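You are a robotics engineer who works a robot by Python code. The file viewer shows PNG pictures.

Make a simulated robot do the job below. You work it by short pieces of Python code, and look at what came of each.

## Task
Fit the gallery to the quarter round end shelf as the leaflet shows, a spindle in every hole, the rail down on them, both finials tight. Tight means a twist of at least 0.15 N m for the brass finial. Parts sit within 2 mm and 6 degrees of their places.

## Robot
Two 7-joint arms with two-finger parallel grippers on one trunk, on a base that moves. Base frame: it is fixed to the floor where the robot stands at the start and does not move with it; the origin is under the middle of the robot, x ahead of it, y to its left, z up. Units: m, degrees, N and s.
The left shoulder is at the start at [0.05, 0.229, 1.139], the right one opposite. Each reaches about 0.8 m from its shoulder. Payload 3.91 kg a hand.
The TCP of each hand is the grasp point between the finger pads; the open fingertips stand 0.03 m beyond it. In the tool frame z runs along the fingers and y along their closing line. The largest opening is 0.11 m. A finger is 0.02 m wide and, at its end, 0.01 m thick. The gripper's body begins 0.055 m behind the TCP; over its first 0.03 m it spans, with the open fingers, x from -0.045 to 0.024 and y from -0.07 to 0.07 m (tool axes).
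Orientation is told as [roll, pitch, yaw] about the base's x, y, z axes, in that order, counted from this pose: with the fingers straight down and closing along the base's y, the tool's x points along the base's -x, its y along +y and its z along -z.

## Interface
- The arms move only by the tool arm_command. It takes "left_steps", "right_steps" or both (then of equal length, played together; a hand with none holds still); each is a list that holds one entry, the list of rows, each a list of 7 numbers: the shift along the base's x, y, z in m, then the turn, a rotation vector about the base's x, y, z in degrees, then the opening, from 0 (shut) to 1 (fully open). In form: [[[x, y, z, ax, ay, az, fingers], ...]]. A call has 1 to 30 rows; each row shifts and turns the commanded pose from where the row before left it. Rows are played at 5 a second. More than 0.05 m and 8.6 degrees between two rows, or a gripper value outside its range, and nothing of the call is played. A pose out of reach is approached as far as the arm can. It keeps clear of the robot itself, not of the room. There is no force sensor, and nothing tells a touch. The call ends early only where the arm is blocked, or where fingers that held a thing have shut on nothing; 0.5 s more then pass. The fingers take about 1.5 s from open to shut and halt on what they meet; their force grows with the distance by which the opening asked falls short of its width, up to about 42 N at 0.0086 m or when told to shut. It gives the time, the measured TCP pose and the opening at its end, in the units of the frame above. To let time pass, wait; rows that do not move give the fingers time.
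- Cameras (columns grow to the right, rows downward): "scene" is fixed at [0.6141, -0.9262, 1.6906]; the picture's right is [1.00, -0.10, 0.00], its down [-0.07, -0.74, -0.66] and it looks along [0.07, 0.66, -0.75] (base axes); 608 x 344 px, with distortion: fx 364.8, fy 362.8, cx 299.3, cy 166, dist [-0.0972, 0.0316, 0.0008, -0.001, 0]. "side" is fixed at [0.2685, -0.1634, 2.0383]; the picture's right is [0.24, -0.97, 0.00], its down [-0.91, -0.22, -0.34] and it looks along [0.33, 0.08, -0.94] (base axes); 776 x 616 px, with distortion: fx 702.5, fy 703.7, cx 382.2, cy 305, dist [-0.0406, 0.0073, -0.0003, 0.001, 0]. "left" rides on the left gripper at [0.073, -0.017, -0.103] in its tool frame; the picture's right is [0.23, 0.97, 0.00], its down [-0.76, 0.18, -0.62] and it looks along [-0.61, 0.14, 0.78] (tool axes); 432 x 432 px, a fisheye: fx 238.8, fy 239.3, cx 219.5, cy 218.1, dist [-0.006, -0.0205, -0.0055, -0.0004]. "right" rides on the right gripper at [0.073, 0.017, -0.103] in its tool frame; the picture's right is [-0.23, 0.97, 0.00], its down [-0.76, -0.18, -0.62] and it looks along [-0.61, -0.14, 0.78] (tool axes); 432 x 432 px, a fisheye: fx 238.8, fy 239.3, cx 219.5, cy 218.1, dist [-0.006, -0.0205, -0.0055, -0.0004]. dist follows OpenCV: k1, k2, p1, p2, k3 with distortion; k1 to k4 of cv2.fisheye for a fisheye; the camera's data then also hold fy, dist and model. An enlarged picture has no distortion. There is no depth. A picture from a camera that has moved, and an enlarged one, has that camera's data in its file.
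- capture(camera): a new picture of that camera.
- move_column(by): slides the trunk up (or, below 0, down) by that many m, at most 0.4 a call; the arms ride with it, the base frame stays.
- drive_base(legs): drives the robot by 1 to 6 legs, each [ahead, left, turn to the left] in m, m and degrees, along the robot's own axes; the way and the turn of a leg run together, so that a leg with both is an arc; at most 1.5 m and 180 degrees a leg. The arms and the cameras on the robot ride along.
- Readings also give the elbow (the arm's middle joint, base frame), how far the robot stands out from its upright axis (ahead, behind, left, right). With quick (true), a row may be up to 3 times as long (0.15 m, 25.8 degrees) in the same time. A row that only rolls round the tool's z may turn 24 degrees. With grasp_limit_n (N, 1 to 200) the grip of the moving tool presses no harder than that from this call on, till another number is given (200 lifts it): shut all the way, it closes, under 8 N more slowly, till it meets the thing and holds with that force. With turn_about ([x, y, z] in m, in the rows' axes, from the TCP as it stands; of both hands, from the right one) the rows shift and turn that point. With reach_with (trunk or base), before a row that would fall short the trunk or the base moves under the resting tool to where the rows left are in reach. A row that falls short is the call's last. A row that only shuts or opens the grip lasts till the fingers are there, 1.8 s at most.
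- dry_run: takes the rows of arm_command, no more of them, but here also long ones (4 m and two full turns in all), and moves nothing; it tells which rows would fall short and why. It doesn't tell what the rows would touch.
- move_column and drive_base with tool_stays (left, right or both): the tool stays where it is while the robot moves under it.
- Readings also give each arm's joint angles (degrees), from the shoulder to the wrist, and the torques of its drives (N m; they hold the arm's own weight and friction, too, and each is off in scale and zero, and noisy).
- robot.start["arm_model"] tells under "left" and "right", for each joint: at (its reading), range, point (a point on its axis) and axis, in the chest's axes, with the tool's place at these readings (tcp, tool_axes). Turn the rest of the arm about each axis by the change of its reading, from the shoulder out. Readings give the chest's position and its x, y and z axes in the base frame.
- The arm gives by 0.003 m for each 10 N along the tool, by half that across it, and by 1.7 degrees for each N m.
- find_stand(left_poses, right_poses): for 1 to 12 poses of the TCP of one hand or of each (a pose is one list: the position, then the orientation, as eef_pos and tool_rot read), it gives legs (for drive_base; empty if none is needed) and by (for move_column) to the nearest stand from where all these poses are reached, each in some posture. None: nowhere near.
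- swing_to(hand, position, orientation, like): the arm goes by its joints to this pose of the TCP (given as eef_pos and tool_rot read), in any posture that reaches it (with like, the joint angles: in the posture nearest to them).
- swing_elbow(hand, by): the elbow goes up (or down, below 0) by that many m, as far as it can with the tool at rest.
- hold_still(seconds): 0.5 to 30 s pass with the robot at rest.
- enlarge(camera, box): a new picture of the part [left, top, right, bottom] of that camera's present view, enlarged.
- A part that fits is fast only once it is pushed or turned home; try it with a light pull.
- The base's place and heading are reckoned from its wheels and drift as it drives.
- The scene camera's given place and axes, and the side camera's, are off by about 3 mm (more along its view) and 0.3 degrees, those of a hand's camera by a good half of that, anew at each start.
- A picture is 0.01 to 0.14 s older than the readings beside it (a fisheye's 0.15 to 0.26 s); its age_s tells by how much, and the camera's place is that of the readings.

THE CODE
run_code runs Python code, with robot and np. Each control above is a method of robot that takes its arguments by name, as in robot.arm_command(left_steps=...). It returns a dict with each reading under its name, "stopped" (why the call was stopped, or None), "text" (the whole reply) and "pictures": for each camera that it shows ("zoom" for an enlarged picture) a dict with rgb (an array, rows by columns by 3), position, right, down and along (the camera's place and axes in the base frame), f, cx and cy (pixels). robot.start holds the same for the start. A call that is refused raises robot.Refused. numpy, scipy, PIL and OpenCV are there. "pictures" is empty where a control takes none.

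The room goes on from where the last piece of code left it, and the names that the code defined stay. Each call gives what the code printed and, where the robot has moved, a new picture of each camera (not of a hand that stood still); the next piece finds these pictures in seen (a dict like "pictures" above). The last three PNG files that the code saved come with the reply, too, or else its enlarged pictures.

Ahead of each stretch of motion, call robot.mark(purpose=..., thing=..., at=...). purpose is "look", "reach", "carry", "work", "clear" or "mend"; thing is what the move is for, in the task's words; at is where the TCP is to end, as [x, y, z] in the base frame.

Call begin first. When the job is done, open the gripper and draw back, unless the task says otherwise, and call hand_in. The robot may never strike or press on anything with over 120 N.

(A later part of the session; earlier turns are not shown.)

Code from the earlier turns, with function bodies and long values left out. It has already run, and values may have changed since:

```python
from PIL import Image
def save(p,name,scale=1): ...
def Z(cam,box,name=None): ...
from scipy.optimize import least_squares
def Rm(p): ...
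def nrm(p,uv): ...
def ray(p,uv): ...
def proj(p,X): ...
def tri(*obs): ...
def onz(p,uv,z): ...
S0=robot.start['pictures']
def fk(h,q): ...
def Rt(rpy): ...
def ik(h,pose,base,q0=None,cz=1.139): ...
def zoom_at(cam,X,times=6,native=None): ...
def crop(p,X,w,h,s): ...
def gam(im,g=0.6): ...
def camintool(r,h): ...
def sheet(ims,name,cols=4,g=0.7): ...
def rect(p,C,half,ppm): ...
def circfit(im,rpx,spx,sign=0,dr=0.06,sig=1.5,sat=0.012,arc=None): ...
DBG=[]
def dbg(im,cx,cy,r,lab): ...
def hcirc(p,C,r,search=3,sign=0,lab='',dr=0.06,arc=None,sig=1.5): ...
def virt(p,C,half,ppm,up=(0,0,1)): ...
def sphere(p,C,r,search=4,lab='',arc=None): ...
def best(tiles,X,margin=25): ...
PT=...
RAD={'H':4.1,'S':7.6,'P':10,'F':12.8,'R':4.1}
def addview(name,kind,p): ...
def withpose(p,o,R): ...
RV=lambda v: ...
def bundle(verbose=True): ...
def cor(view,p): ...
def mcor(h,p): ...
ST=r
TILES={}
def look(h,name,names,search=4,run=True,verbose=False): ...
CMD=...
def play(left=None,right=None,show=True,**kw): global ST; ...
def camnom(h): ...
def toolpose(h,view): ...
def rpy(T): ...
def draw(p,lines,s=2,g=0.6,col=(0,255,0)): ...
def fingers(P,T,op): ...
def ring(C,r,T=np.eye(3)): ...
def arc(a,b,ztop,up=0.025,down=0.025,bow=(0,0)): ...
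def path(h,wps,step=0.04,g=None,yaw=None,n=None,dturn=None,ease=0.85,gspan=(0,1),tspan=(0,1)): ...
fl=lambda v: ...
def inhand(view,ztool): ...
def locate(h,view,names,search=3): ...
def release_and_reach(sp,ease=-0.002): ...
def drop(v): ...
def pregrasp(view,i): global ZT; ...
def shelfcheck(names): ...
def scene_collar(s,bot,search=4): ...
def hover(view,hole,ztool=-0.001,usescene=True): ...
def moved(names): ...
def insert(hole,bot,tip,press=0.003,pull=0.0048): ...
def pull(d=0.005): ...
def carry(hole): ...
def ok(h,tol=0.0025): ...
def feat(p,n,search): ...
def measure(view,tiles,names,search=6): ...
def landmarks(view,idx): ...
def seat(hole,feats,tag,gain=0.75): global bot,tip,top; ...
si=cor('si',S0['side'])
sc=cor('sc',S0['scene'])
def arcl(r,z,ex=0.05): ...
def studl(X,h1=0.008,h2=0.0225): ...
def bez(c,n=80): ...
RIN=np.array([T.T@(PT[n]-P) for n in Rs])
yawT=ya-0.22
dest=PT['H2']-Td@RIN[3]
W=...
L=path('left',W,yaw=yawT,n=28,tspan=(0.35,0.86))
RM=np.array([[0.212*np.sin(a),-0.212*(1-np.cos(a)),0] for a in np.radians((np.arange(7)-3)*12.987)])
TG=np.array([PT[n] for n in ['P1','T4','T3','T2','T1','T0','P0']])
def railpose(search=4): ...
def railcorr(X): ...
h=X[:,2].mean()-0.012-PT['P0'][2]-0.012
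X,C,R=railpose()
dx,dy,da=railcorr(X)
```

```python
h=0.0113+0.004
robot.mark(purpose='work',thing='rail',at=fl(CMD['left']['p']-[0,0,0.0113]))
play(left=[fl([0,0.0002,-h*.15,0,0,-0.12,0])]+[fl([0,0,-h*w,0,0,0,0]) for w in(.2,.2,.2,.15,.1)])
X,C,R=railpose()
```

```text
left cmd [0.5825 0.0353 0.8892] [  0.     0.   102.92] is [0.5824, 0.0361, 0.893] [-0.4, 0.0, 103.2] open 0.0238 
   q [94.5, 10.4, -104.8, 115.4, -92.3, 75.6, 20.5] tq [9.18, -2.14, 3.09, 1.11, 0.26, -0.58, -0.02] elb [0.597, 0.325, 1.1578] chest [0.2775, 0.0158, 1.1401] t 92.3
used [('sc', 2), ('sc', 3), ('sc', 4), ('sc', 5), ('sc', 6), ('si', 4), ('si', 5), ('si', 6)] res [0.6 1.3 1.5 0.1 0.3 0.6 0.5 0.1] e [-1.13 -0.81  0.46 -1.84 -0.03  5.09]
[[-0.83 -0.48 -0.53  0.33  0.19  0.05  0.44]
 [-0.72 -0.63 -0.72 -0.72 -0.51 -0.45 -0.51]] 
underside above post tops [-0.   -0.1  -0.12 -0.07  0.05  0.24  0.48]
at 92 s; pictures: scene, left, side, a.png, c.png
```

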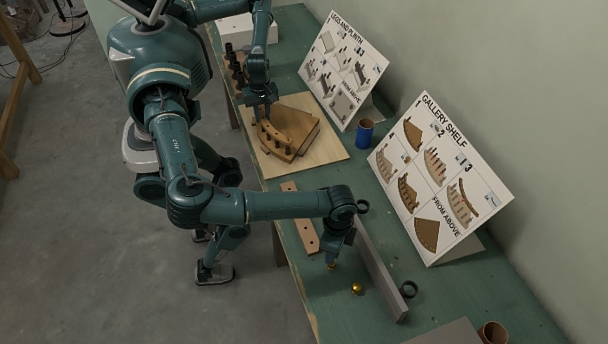

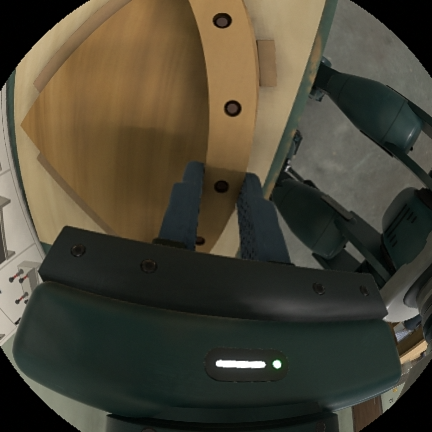

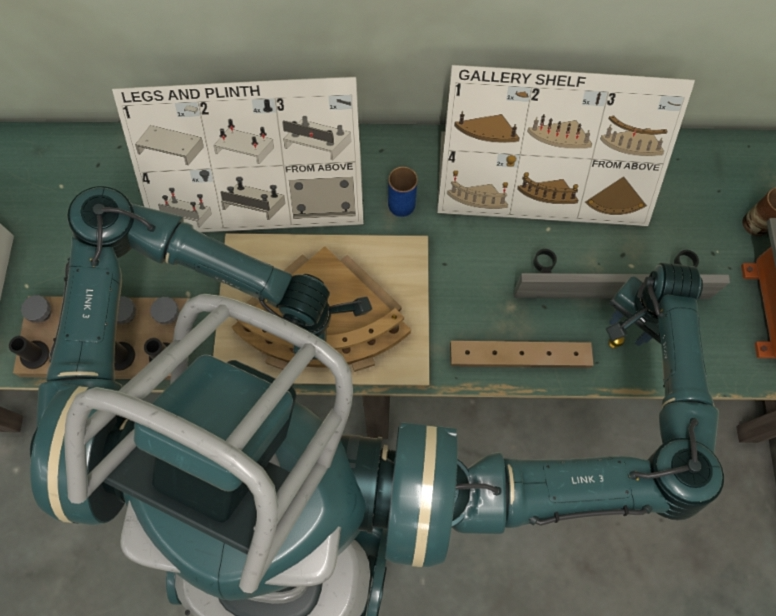

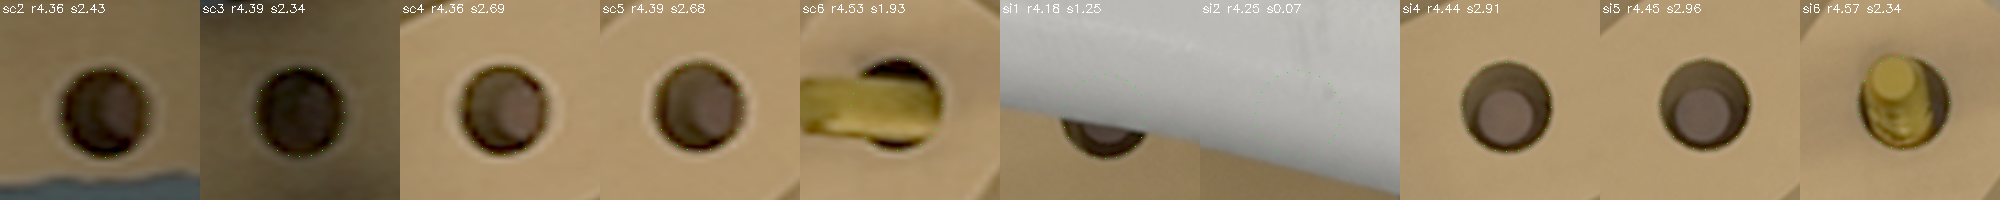

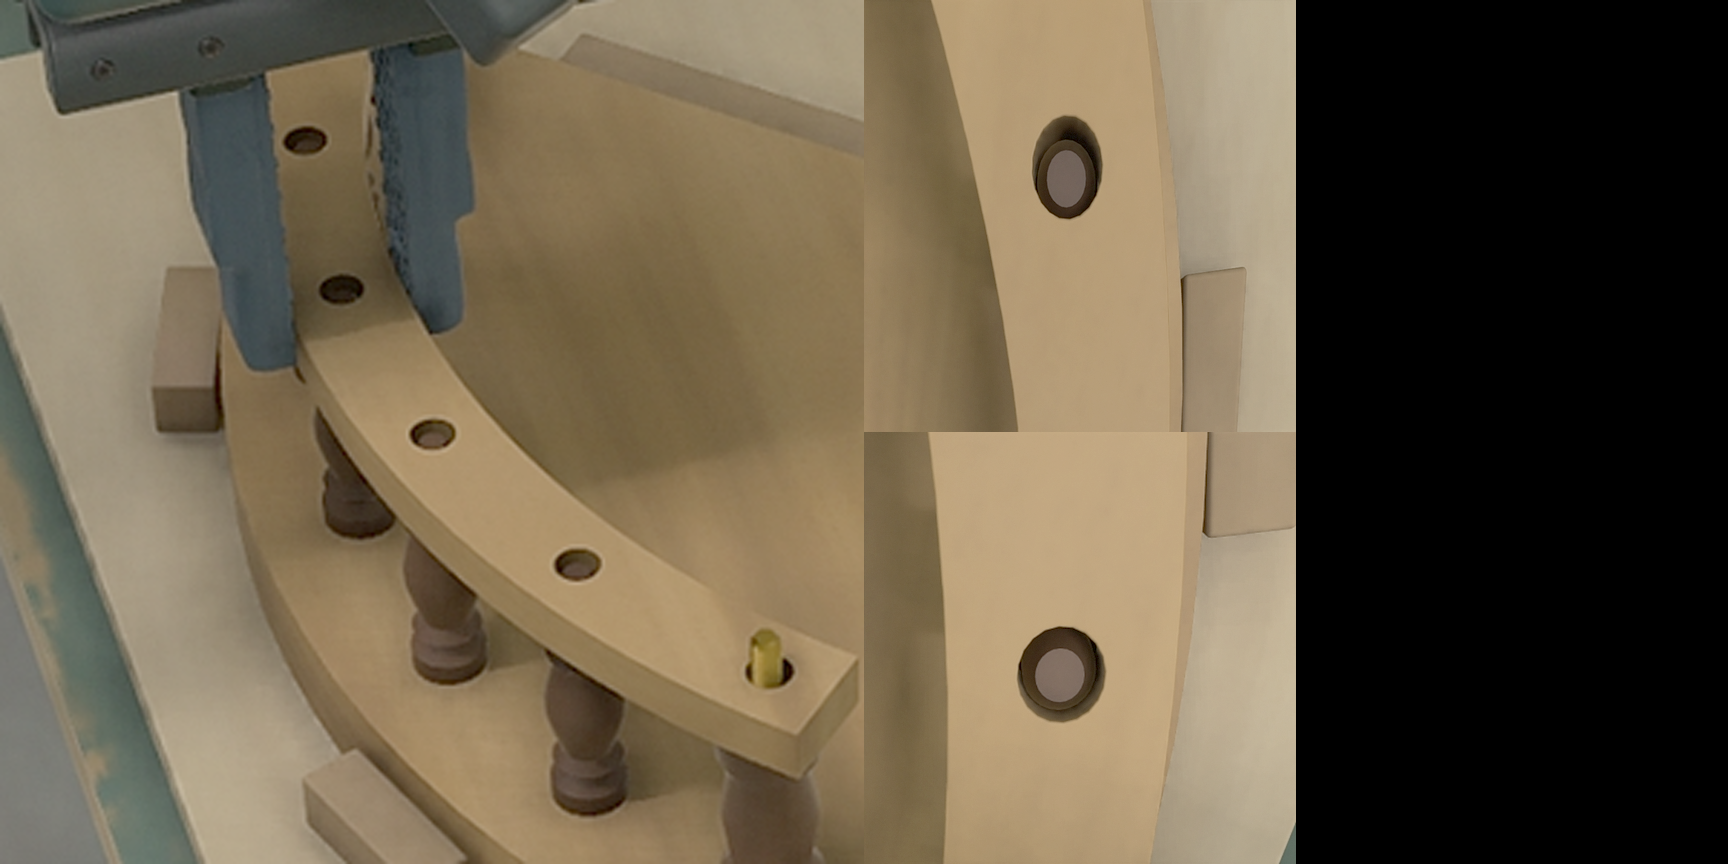

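```python
for v in('l3','l4','l5','r21'):drop(v)
DBG.clear();locate('right','r22',['F0','F1','K4','K3']);P,T=toolpose('right','r22');print(P,rpy(T),ST['right_eef_pos'],'F0 in tool',T.T@(PT['F0']-P)*1000)
def bodyl(P,T):
    return [np.array([[.024,y,-.055],[.024,y,-.095]])@T.T+P for y in(-.0525,.0525)]+[np.array([[-.024,-.0525,-.055],[-.024,-.0525,-.095]])@T.T+P]+[ring(P+T@[0,0,-0.118],35,T)]
ln=fingers(P,T,ST['right_opening'])+bodyl(P,T)+[ring(PT['F0']-[0,0,.02],10.5)]
s=cor('sc',zoom_at('scene',P+[0,0,0.045],3.5,sc));Image.fromarray(draw(crop(s,P+[0,0,.045],300,346,1),ln,3)).save('a.png')
s=cor('si',zoom_at('side',P+[0,0,0.03],6,si));Image.fromarray(draw(s,ln,1.7)).save('b.png')
t=cor('r22',TILES['r22']['F1']);t0=cor('r22',TILES['r22']['F0'])
l2=[ring(PT[n]-[0,0,.02],10.5) for n in('F0','F1')]
sheet([draw(t0,l2,1.5),draw(t,l2,1.5)],'c.png',2,1)
```

```text
r22 e [ 0.28  0.9  -0.54  1.84  0.59  0.52] res [0.4   0.16  0.112 0.024]
[ 0.742  -0.4907  0.884 ] [  0.14  -0.02 -27.95] [0.7422, -0.4898, 0.8861] F0 in tool [ 0.6476 -0.0186 83.8464]
at 92 s; pictures: a.png, b.png, c.png
```

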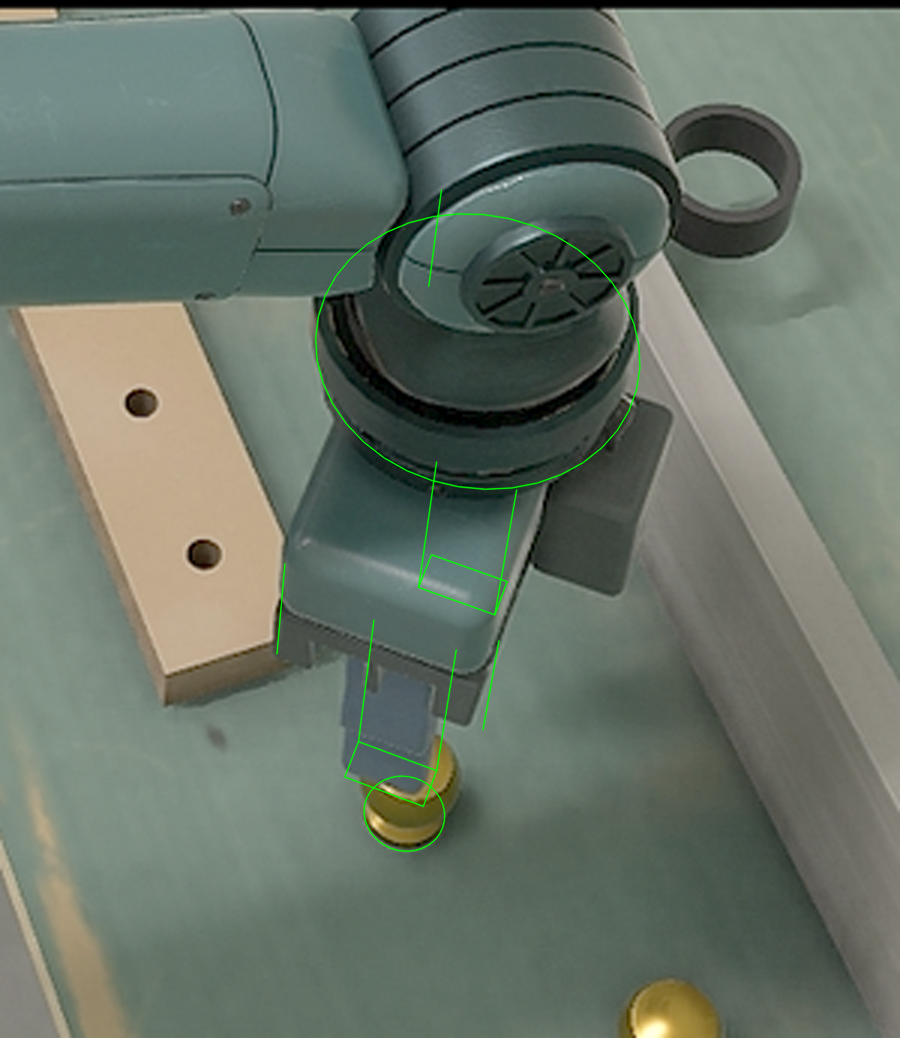

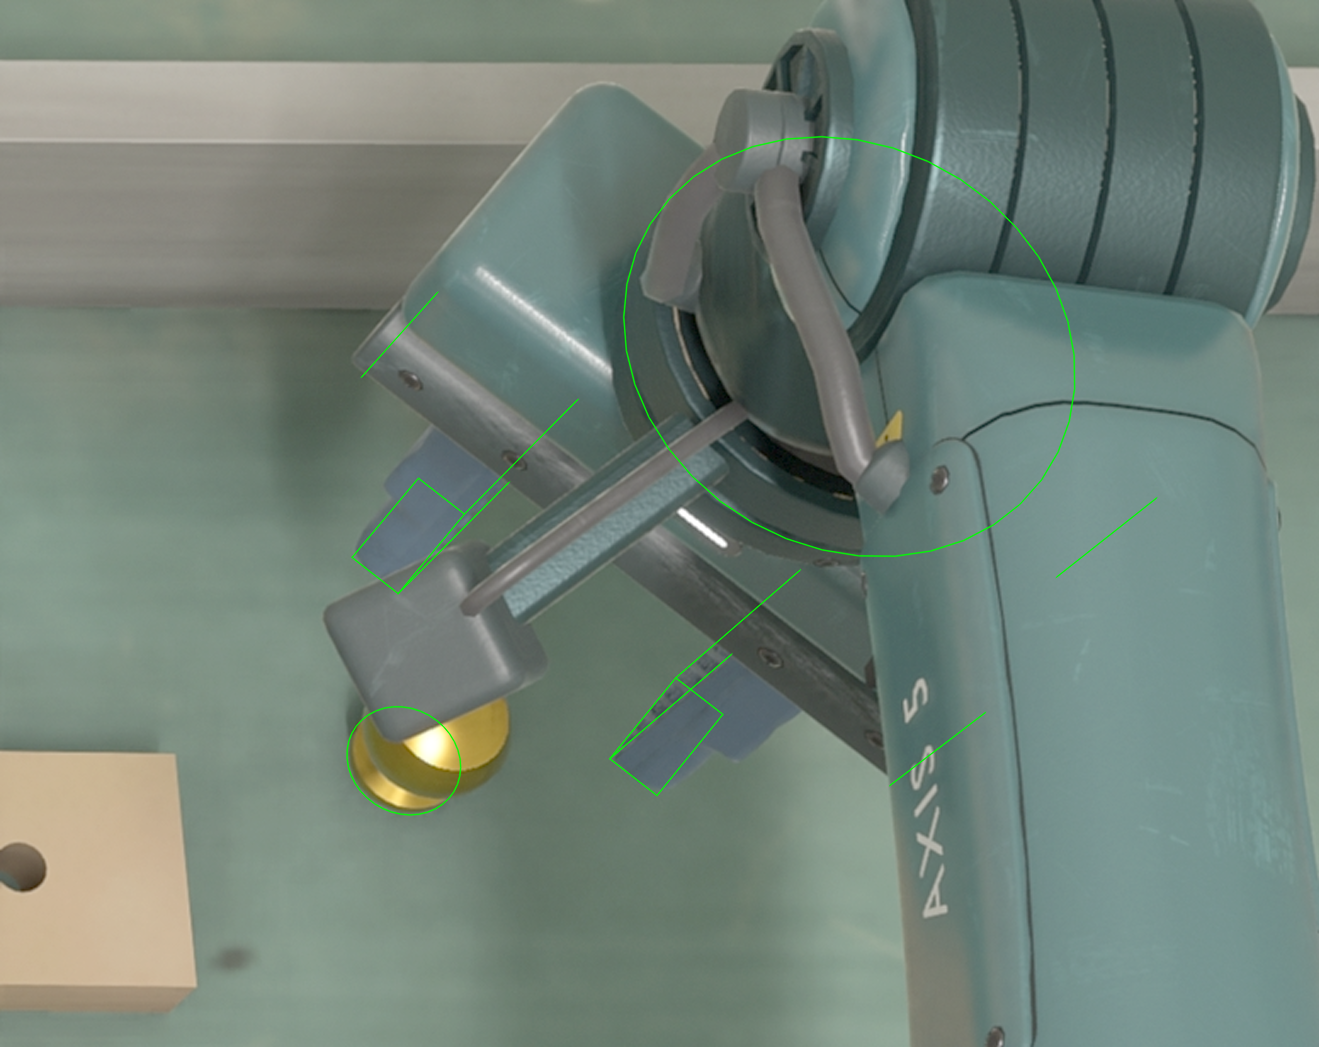

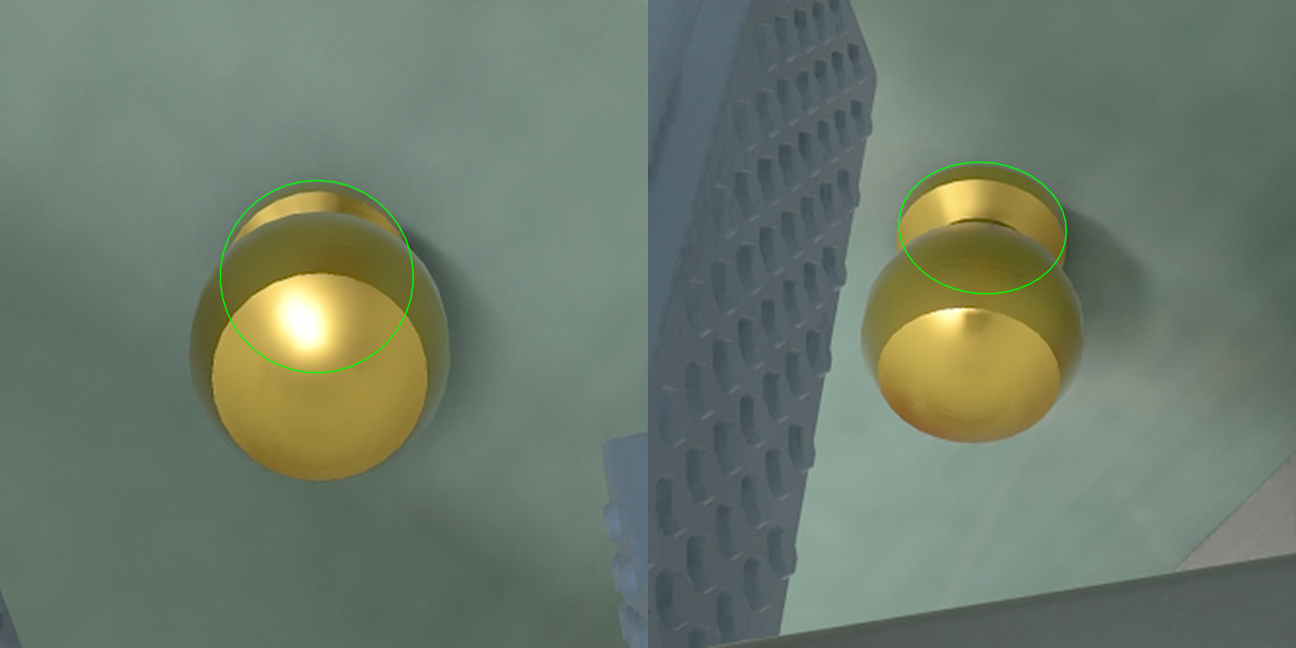

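```python
lw=np.array([0.66,0.43,0.95])
fd=CMD['right']['p']+[0,0,-0.0628]
Lw=arc(CMD['left']['p']+[0,0,0.003],lw,0.975,up=0.035,down=0.0,bow=(0.03,0))
L=path('left',Lw,yaw=182,g=0.4,gspan=(0,.01),tspan=(.25,.95));print(len(L),robot.dry_run(left_steps=[L])['text'])
robot.mark(purpose='clear',thing='rail',at=fl(lw))
play(left=[[0,0,0.003,0,0,0,0],[0,0,0,0,0,0,0.4]],show=False)
L=path('left',Lw,yaw=182,tspan=(.25,.95));Rr=path('right',[fd],n=len(L),g=0.36)
robot.mark(purpose='reach',thing='brass finial',at=fl(fd))
play(left=L,right=Rr)
DBG.clear();locate('right','r23',['F0','K4','K3']);P,T=toolpose('right','r23');print(P,rpy(T),'F0 in tool',T.T@(PT['F0']-P)*1000);sheet(DBG,'b.png',8,1)
save({'rgb':gam(zoom_at('scene',PT['H2']+[0.03,0,0.03],4.5,sc)['rgb'],.7)},'a.png',2)
```

```text
17 every row is in reach
left cmd [0.66 0.43 0.95] [   0.    0. -178.] is [0.6586, 0.4313, 0.9492] [0.0, 0.2, -177.8] open 0.0437 
   q [102.7, 69.7, -105.6, 104.5, -86.7, 85.3, 28.6] tq [10.0, -3.11, 6.25, 0.17, 0.33, -0.28, -0.11] elb [0.3812, 0.5473, 1.1623] chest [0.278, 0.0157, 1.1399] t 97.1
right cmd [ 0.7415 -0.4903  0.8222] [  0.   0. -28.] is [0.7413, -0.4901, 0.8212] [0.1, 0.0, -28.2] open 0.039 
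   q [91.5, 80.6, -116.1, 79.6, -84.9, 65.8, -146.5] tq [8.21, -0.19, 4.74, -0.72, 0.02, 0.01, 0.0] elb [0.4669, -0.4951, 1.1317] chest [0.278, 0.0157, 1.1399] t 97.1
r23 e [-0.11  0.15  0.21  0.1  -1.1   1.52] res [0.128 0.128 0.04 ]
[ 0.742  -0.4914  0.8207] [  0.06  -0.01 -28.08] F0 in tool [ 0.9709  0.7518 20.5018]
at 97 s; pictures: scene, right, left, side, b.png, a.png
```

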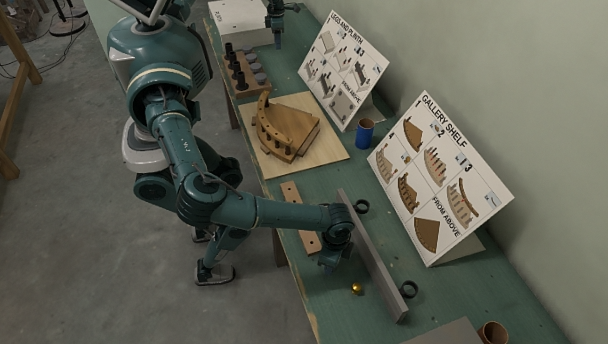

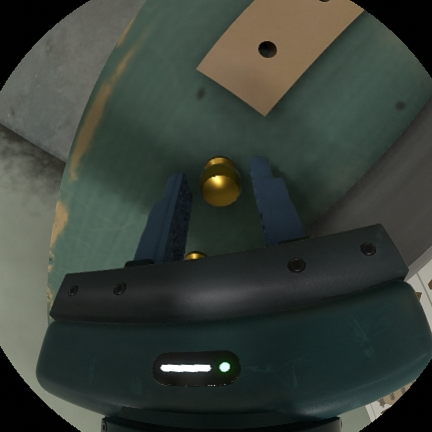

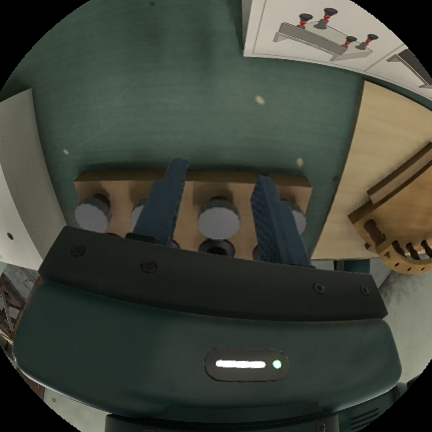

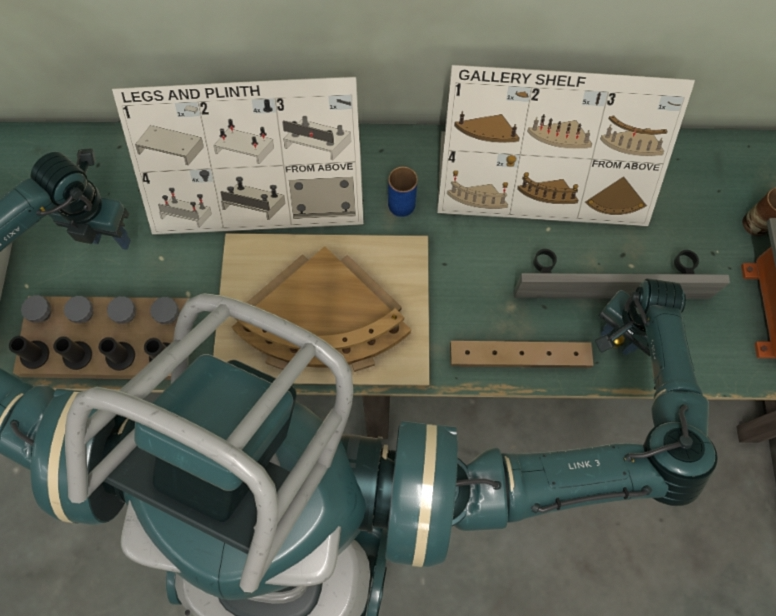

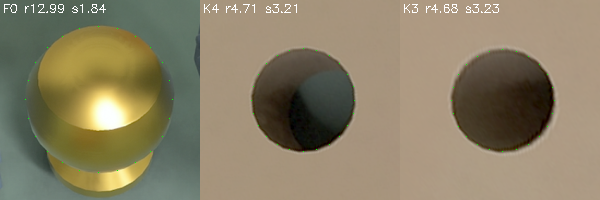

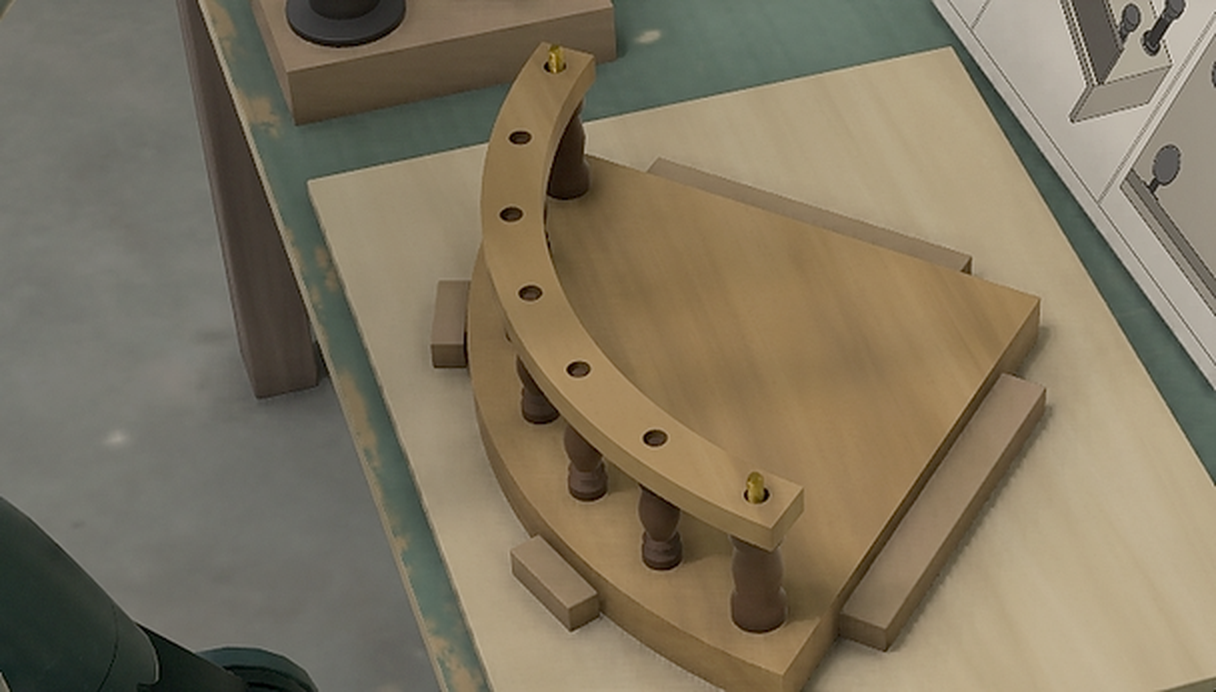

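```python
def railsurvey():
    ob=[];DBG.clear();X0=RM@R_rail.T+C_rail
    for cam,v,ids in(('scene','sc',[1,2,3,4,5]),('side','si',[4,5])):
        for i in ids:
            s=cor(v,zoom_at(cam,X0[i],6,cor(v,S0[cam])));Y,r,q=hcirc(s,X0[i],4.45,3,1,f'{v}{i}')
            if q>1.6:ob.append((i,v,*ray(s,proj(s,Y))))
    def pose(e):return C_rail+e[:3]/1000,RV(e[3:]/1000)@R_rail
    def f(e):
        C,R=pose(e);Y=RM@R.T+C
        return np.r_[np.concatenate([np.cross(Y[i]-o,d)*1000/(0.15 if v=='sc' else 0.07) for i,v,o,d in ob]),R[:2,2]*1000/1.0]
    s=least_squares(f,np.zeros(6));C,R=pose(s.x);Y=RM@R.T+C;print('res',np.linalg.norm(s.fun[:-2].reshape(-1,3),axis=1).round(1));print(((Y-np.array([PT[n] for n in['P1','H4','H3','H2','H1','H0','P0']]))[:,:2]*1000).round(2).T,((Y[:,2]-.012-PT['P0'][2])*1000).round(2));return Y
C_rail,R_rail=C.copy(),R.copy();Y=railsurvey()
for i in range(7):PT[f'R{i}']=Y[i]
RAD['U']=1.95
for i in range(2):PT[f'U{i}']=PT[f'P{i}']+[0,0,0.0215]
s=cor('si',zoom_at('side',PT['U0'],6,si));print('U0',(hcirc(s,PT['U0'],1.95,2,-1,'U0')[0]-PT['U0'])*1000)
print('U1',(hcirc(cor('r4',TILES['r4']['P1']),PT['U1'],1.95,2,0,'U1')[0]-PT['U1'])*1000,'U0',(hcirc(cor('r2',TILES['r2']['P0']),PT['U0'],1.95,2,0,'U0')[0]-PT['U0'])*1000)
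sheet(DBG,'a.png',10,1)
FZ=T.T@(PT['F0']-P)
drop('r22');drop('r23')
dest=PT['P1']-Rt([0,0,85])@[FZ[0],0.0003,0];dest[2]=PT['U1'][2]+0.0405+0.008
rows=path('right',arc(CMD['right']['p'],dest,1.0,up=0.05,down=0.01,bow=(-0.01,0)),yaw=85,tspan=(.2,.92),g=0,gspan=(0,.001));d=robot.dry_run(right_steps=[rows])['text'];print(len(rows),d)
p=CMD['right']['p']+np.cumsum(np.array(rows)[:,:3],0);print(p[::2])
if d.startswith('every row'):
    play(right=[[0,0,0,0,0,0,0.0]]);assert 0.02<ST['right_opening']<0.028
    robot.mark(purpose='carry',thing='brass finial',at=fl(dest-[0,0,0.012]));play(right=rows)
```

```text
res [0.6 1.  0.3 0.3 1.3 0.3 0. ]
[[-0.75 -0.55 -0.31 -0.12  0.05  0.21  0.26]
 [-0.86 -0.89 -0.94 -0.92 -0.86 -0.72 -0.72]] [-0.11 -0.08 -0.03  0.01  0.05  0.1   0.14]
U0 [-0.2548 -0.1288  0.    ]
U1 [-0.4074 -0.0966  0.    ] U0 [-0.1421 -0.1831  0.    ]
30 every row is in reach
[[ 0.7415 -0.4903  0.8285]
 [ 0.7415 -0.4903  0.8539]
 [ 0.741  -0.4884  0.8939]
 [ 0.7343 -0.4634  0.9384]
 [ 0.7209 -0.4097  0.9661]
 [ 0.705  -0.3434  0.9807]
 [ 0.6883 -0.2711  0.9888]
 [ 0.6715 -0.1959  0.9931]
 [ 0.6552 -0.1206  0.9946]
 [ 0.6398 -0.0475  0.994 ]
 [ 0.6259  0.0208  0.9914]
 [ 0.6139  0.0818  0.9862]
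 [ 0.6044  0.1325  0.9771]
 [ 0.5983  0.168   0.9604]
 [ 0.597   0.1764  0.9375]]
right cmd [ 0.7415 -0.4903  0.8222] [  0.   0. -28.] is [0.7413, -0.49, 0.8212] [0.1, 0.0, -28.2] open 0.024 
   q [91.5, 80.6, -116.1, 79.6, -84.9, 65.8, -146.5] tq [8.4, -0.64, 4.62, -1.14, 0.01, 0.02, 0.0] elb [0.4669, -0.4951, 1.1317] chest [0.278, 0.0157, 1.1399] t 97.8
right cmd [0.597  0.1764 0.9312] [ 0.  0. 85.] is [0.5972, 0.1772, 0.9308] [0.2, -0.1, 84.7] open 0.024 
   q [96.2, -5.9, -98.8, 92.2, -84.0, 80.2, -160.0] tq [12.47, 1.94, 5.09, -0.76, -0.04, -0.06, 0.04] elb [0.6547, -0.1156, 1.1689] chest [0.2781, 0.0144, 1.1397] t 104.2
at 104 s; pictures: scene, right, side, a.png
```

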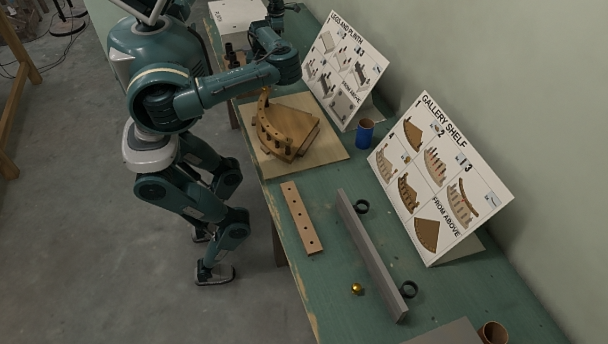

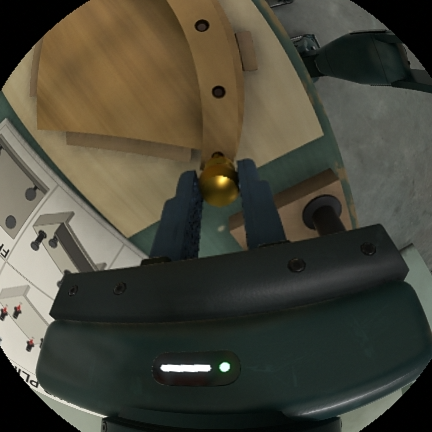

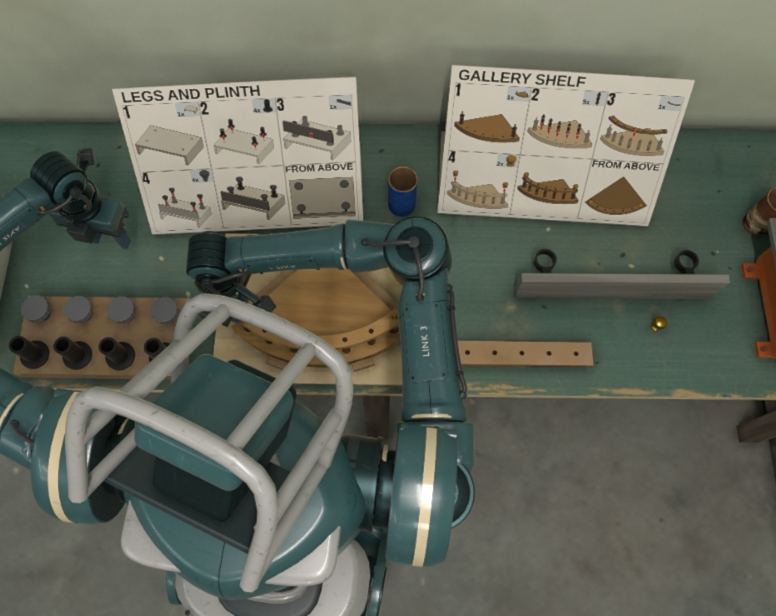

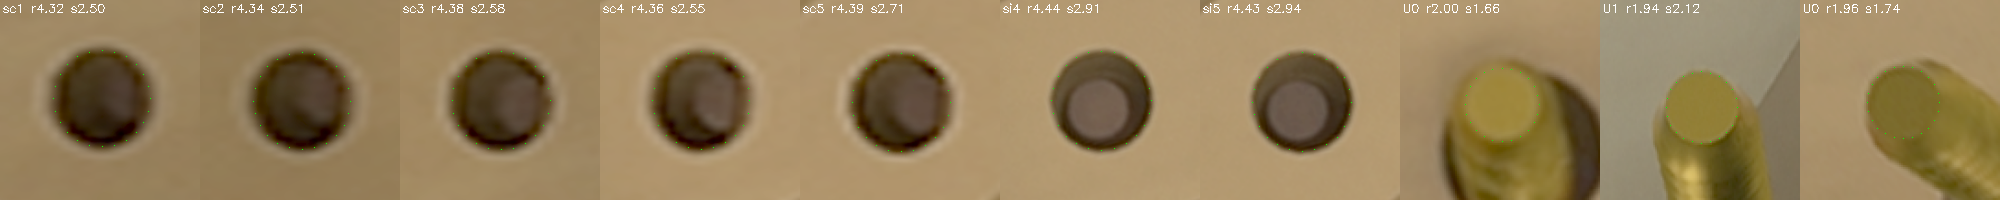

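```python
for i in range(2):PT[f'U{i}']=PT[f'P{i}']+[-0.0001,0,0.021]
DBG.clear();locate('right','r24',['R1','R2']);locate('left','l6',['R1','R2','U1'],4);drop('r24');drop('l6')
def finial(view,post,fz=0.0205,left=True,side=False):
    nc=cor(view,TILES[view]['native']);P,T=toolpose('right',view);c=P+T@[0,0,fz]
    t=cor(view,zoom_at('right',c+[0,0,-.005],5,nc));Y,r,q=sphere(t,c,12.95,3,'ball');ball=onz(t,proj(t,Y),c[2])
    foot=ball+T@[0,0,.02];d=nc['position']-foot;a=np.degrees(np.arctan2(-d[0],-d[1]));foot2,r,q=hcirc(t,foot,10.45,1.0,0,'foot',dr=.001,arc=(a-55,a+55))
    U=PT['U%d'%post];print('tool',P,rpy(T),'ball in tool',(T.T@(ball-P)*1000).round(2),'ball-U',((ball-U)*1000).round(2),'foot-U',((foot-U)*1000).round(2),((foot2-U)*1000).round(2))
    s=cor('sc',zoom_at('scene',U,6,sc));Y,r,q=sphere(s,ball,12.9,3,'scball');B,e=tri((s,proj(s,Y)),(t,proj(t,ball)));print('with scene: ball-U',((B-U)*1000).round(2),e,round(q,2))
    ln=[ring(foot,10.45),ring(U,1.95),ring(PT['R0' if post else 'R6'],4.5)]
    ims=[draw(t,ln,1.3),draw(virt(s,U+[0,0,.01],28,10),ln,1)]
    if left:ims.append(draw(virt(cor('l6',zoom_at('left',U+[0,0,.01],6,cor('l6',TILES['l6']['native']))),U+[0,0,.01],28,10),ln,1,0.5))
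    if side:ims.append(draw(virt(cor('si',zoom_at('side',U,6,si)),U+[0,0,.01],28,10),ln,1))
    sheet(DBG,'a.png',10,1);sheet(ims,'b.png',3,1);return ball,foot,P,T
ball,foot,P,T=finial('r24',1)
```

```text
r24 e [-1.98  0.82 -0.74 -0.12  0.86  0.05] res [0.088 0.064]
l6 R1 rejected 0.41
l6 R2 rejected 0.26
l6 e [-0.14 -0.26  0.56 -0.4   0.34  0.29] res [0.008]
tool [0.5961 0.1778 0.9303] [ 0.13 -0.05 84.78] ball in tool [ 0.91  0.14 20.5 ] ball-U [-0.66  1.45 27.63] foot-U [-0.7   1.48  7.63] [-0.66  1.79  7.63]
with scene: ball-U [-0.6   1.49 27.6 ] [np.float64(0.06), np.float64(0.06)] 0.4
at 104 s; pictures: a.png, b.png
```

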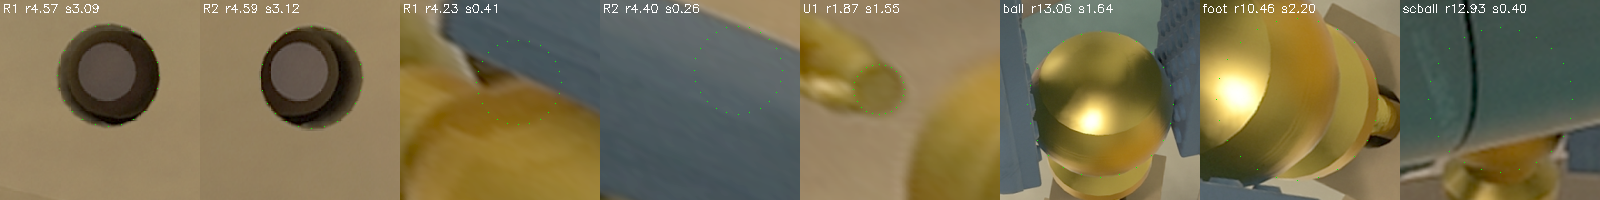

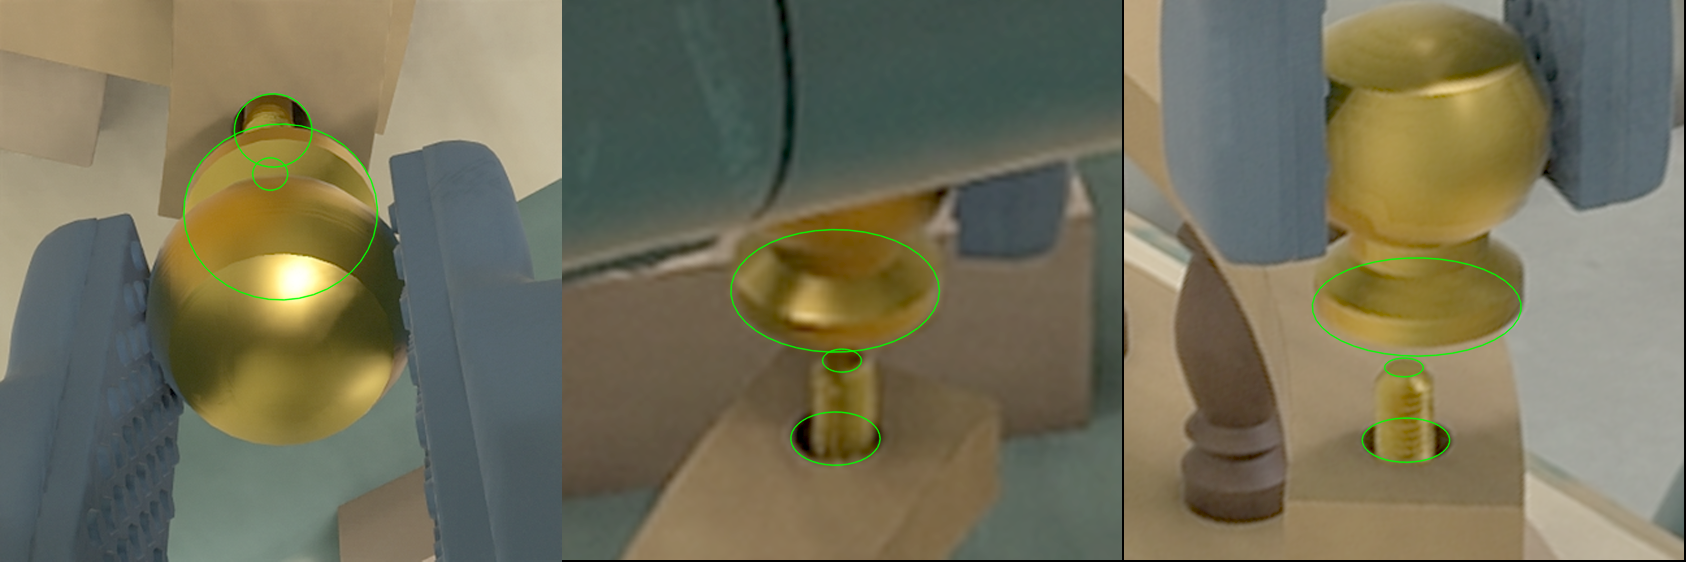

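```python
robot.mark(purpose='carry',thing='brass finial',at=fl(CMD['right']['p']+[0.0006,-0.0012,-0.0114]))
play(right=[[0.0006,-0.0012,-0.002,0,0,0,0],[0,0,-0.003,0,0,0,0],[0,0,-0.003,0,0,0,0],[0,0,-0.002,0,0,0,0],[0,0,-0.0014,0,0,0,0]])
DBG.clear();locate('right','r25',['R1','R2']);drop('r25');ball,foot,P,T=finial('r25',1,0.0197)
```

```text
right cmd [0.5976 0.1752 0.9198] [ 0.  0. 85.] is [0.5978, 0.1757, 0.9199] [0.2, -0.1, 84.6] open 0.024 
   q [95.1, -5.7, -99.9, 92.3, -85.0, 79.3, -160.0] tq [12.36, 0.21, 5.15, -0.89, -0.04, -0.07, 0.01] elb [0.6526, -0.114, 1.1622] chest [0.278, 0.0143, 1.1397] t 105.4
r25 e [-0.94 -0.84  1.11  0.42  0.37 -0.11] res [0.072 0.072]
tool [0.5972 0.1762 0.9187] [ 0.25 -0.14 84.73] ball in tool [ 1.42  0.2  19.7 ] ball-U [ 0.3  -0.63 16.84] foot-U [ 0.21 -0.57 -3.16] [ 0.3  -0.1  -3.16]
with scene: ball-U [ 0.14 -0.5  16.47] [np.float64(0.23), np.float64(0.23)] 0.46
at 105 s; pictures: scene, right, side, a.png, b.png
```

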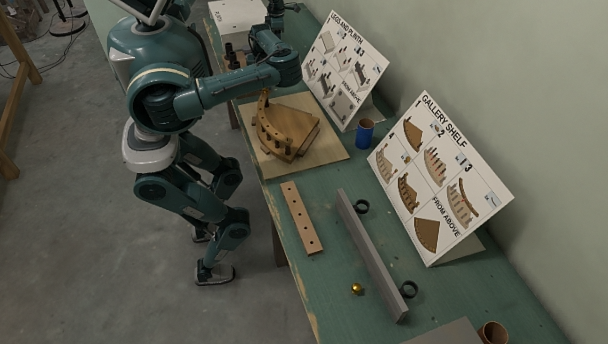

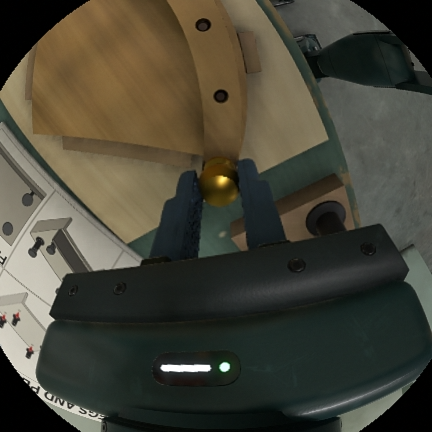

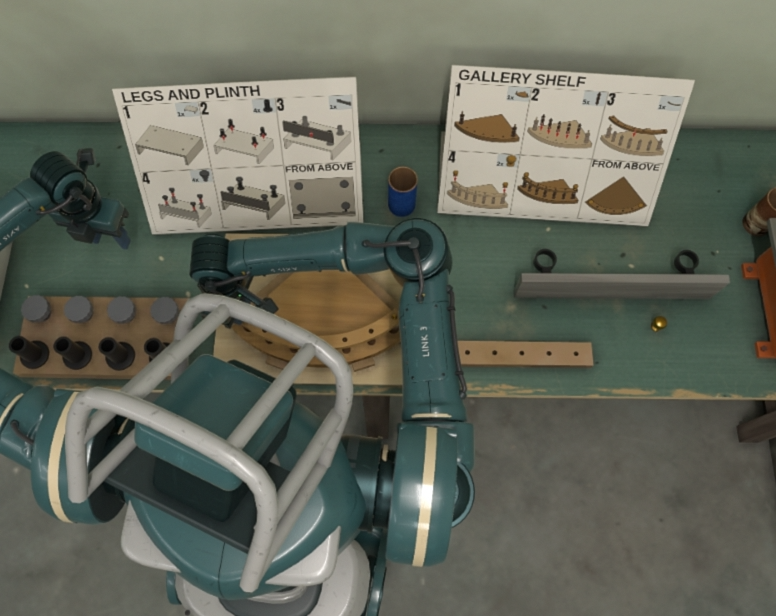

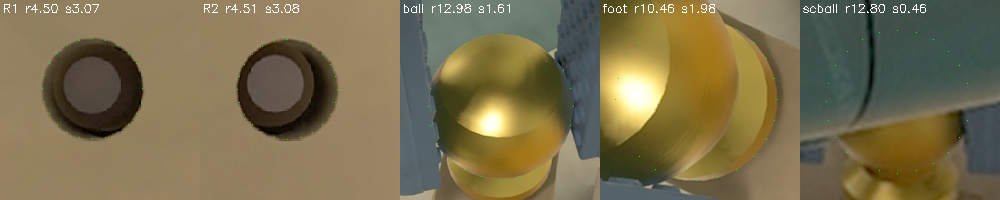

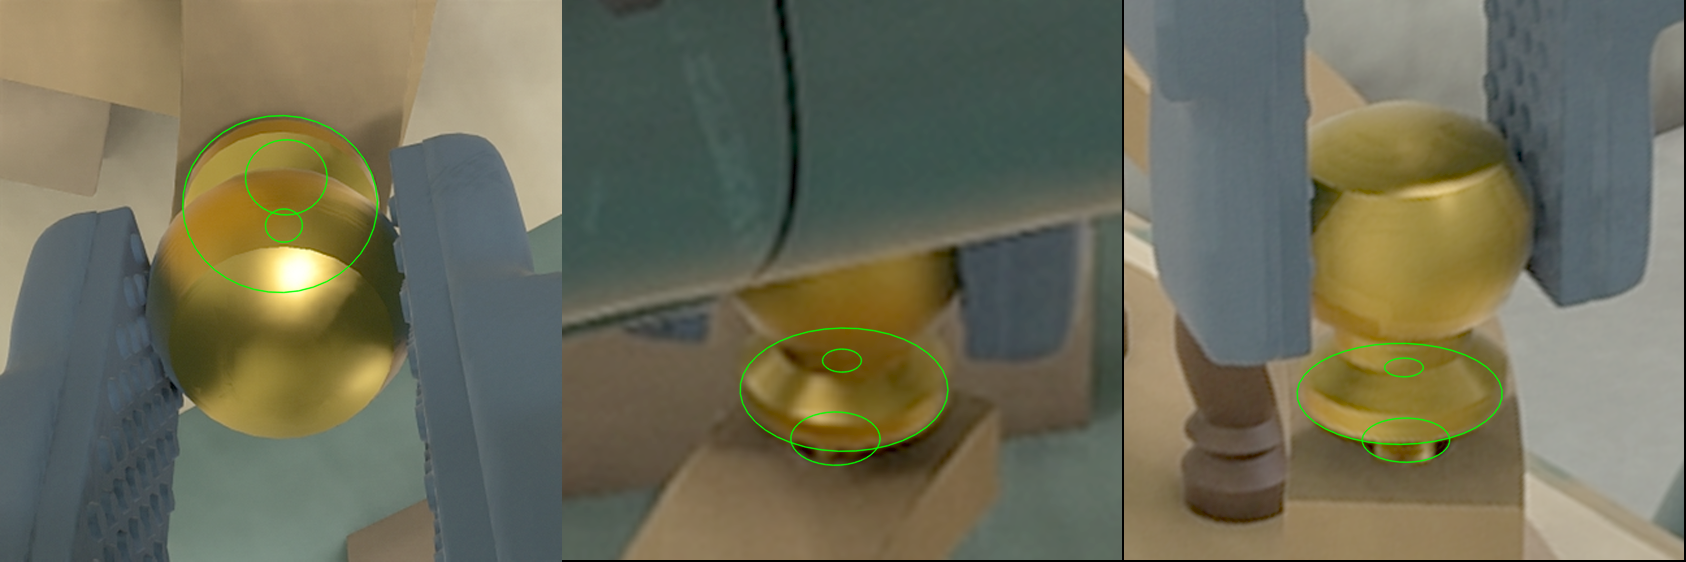

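```python
robot.mark(purpose='work',thing='brass finial',at=fl(CMD['right']['p']+[0,0.0002,-0.004]))
play(right=[[0,0.0002,-0.0015,0,0,0,0],[0,0,-0.0015,0,0,0,0],[0,0,-0.001,0,0,0,0]])
DBG.clear();locate('right','r26',['R1','R2']);drop('r26');ball,foot,P,T=finial('r26',1,0.0197)
```

```text
right cmd [0.5976 0.1754 0.9158] [ 0.  0. 85.] is [0.5966, 0.1761, 0.9182] [0.1, -0.1, 84.6] open 0.024 
   q [95.0, -5.8, -100.1, 92.2, -85.3, 79.1, -160.0] tq [10.18, -0.24, 3.48, -1.13, -0.03, -0.22, -0.01] elb [0.6531, -0.1158, 1.1611] chest [0.2777, 0.0141, 1.1398] t 106.2
r26 e [-0.79  1.43 -1.68 -0.33  0.6  -0.04] res [0.088 0.088]
tool [0.597  0.1763 0.9172] [ 0.15 -0.11 84.73] ball in tool [ 1.35  0.28 19.7 ] ball-U [ 0.08 -0.47 15.35] foot-U [ 0.03 -0.43 -4.65] [ 0.23 -0.04 -4.65]
with scene: ball-U [-0.   -0.64 15.64] [np.float64(0.02), np.float64(0.02)] 0.49
at 106 s; pictures: scene, side, a.png, b.png
```

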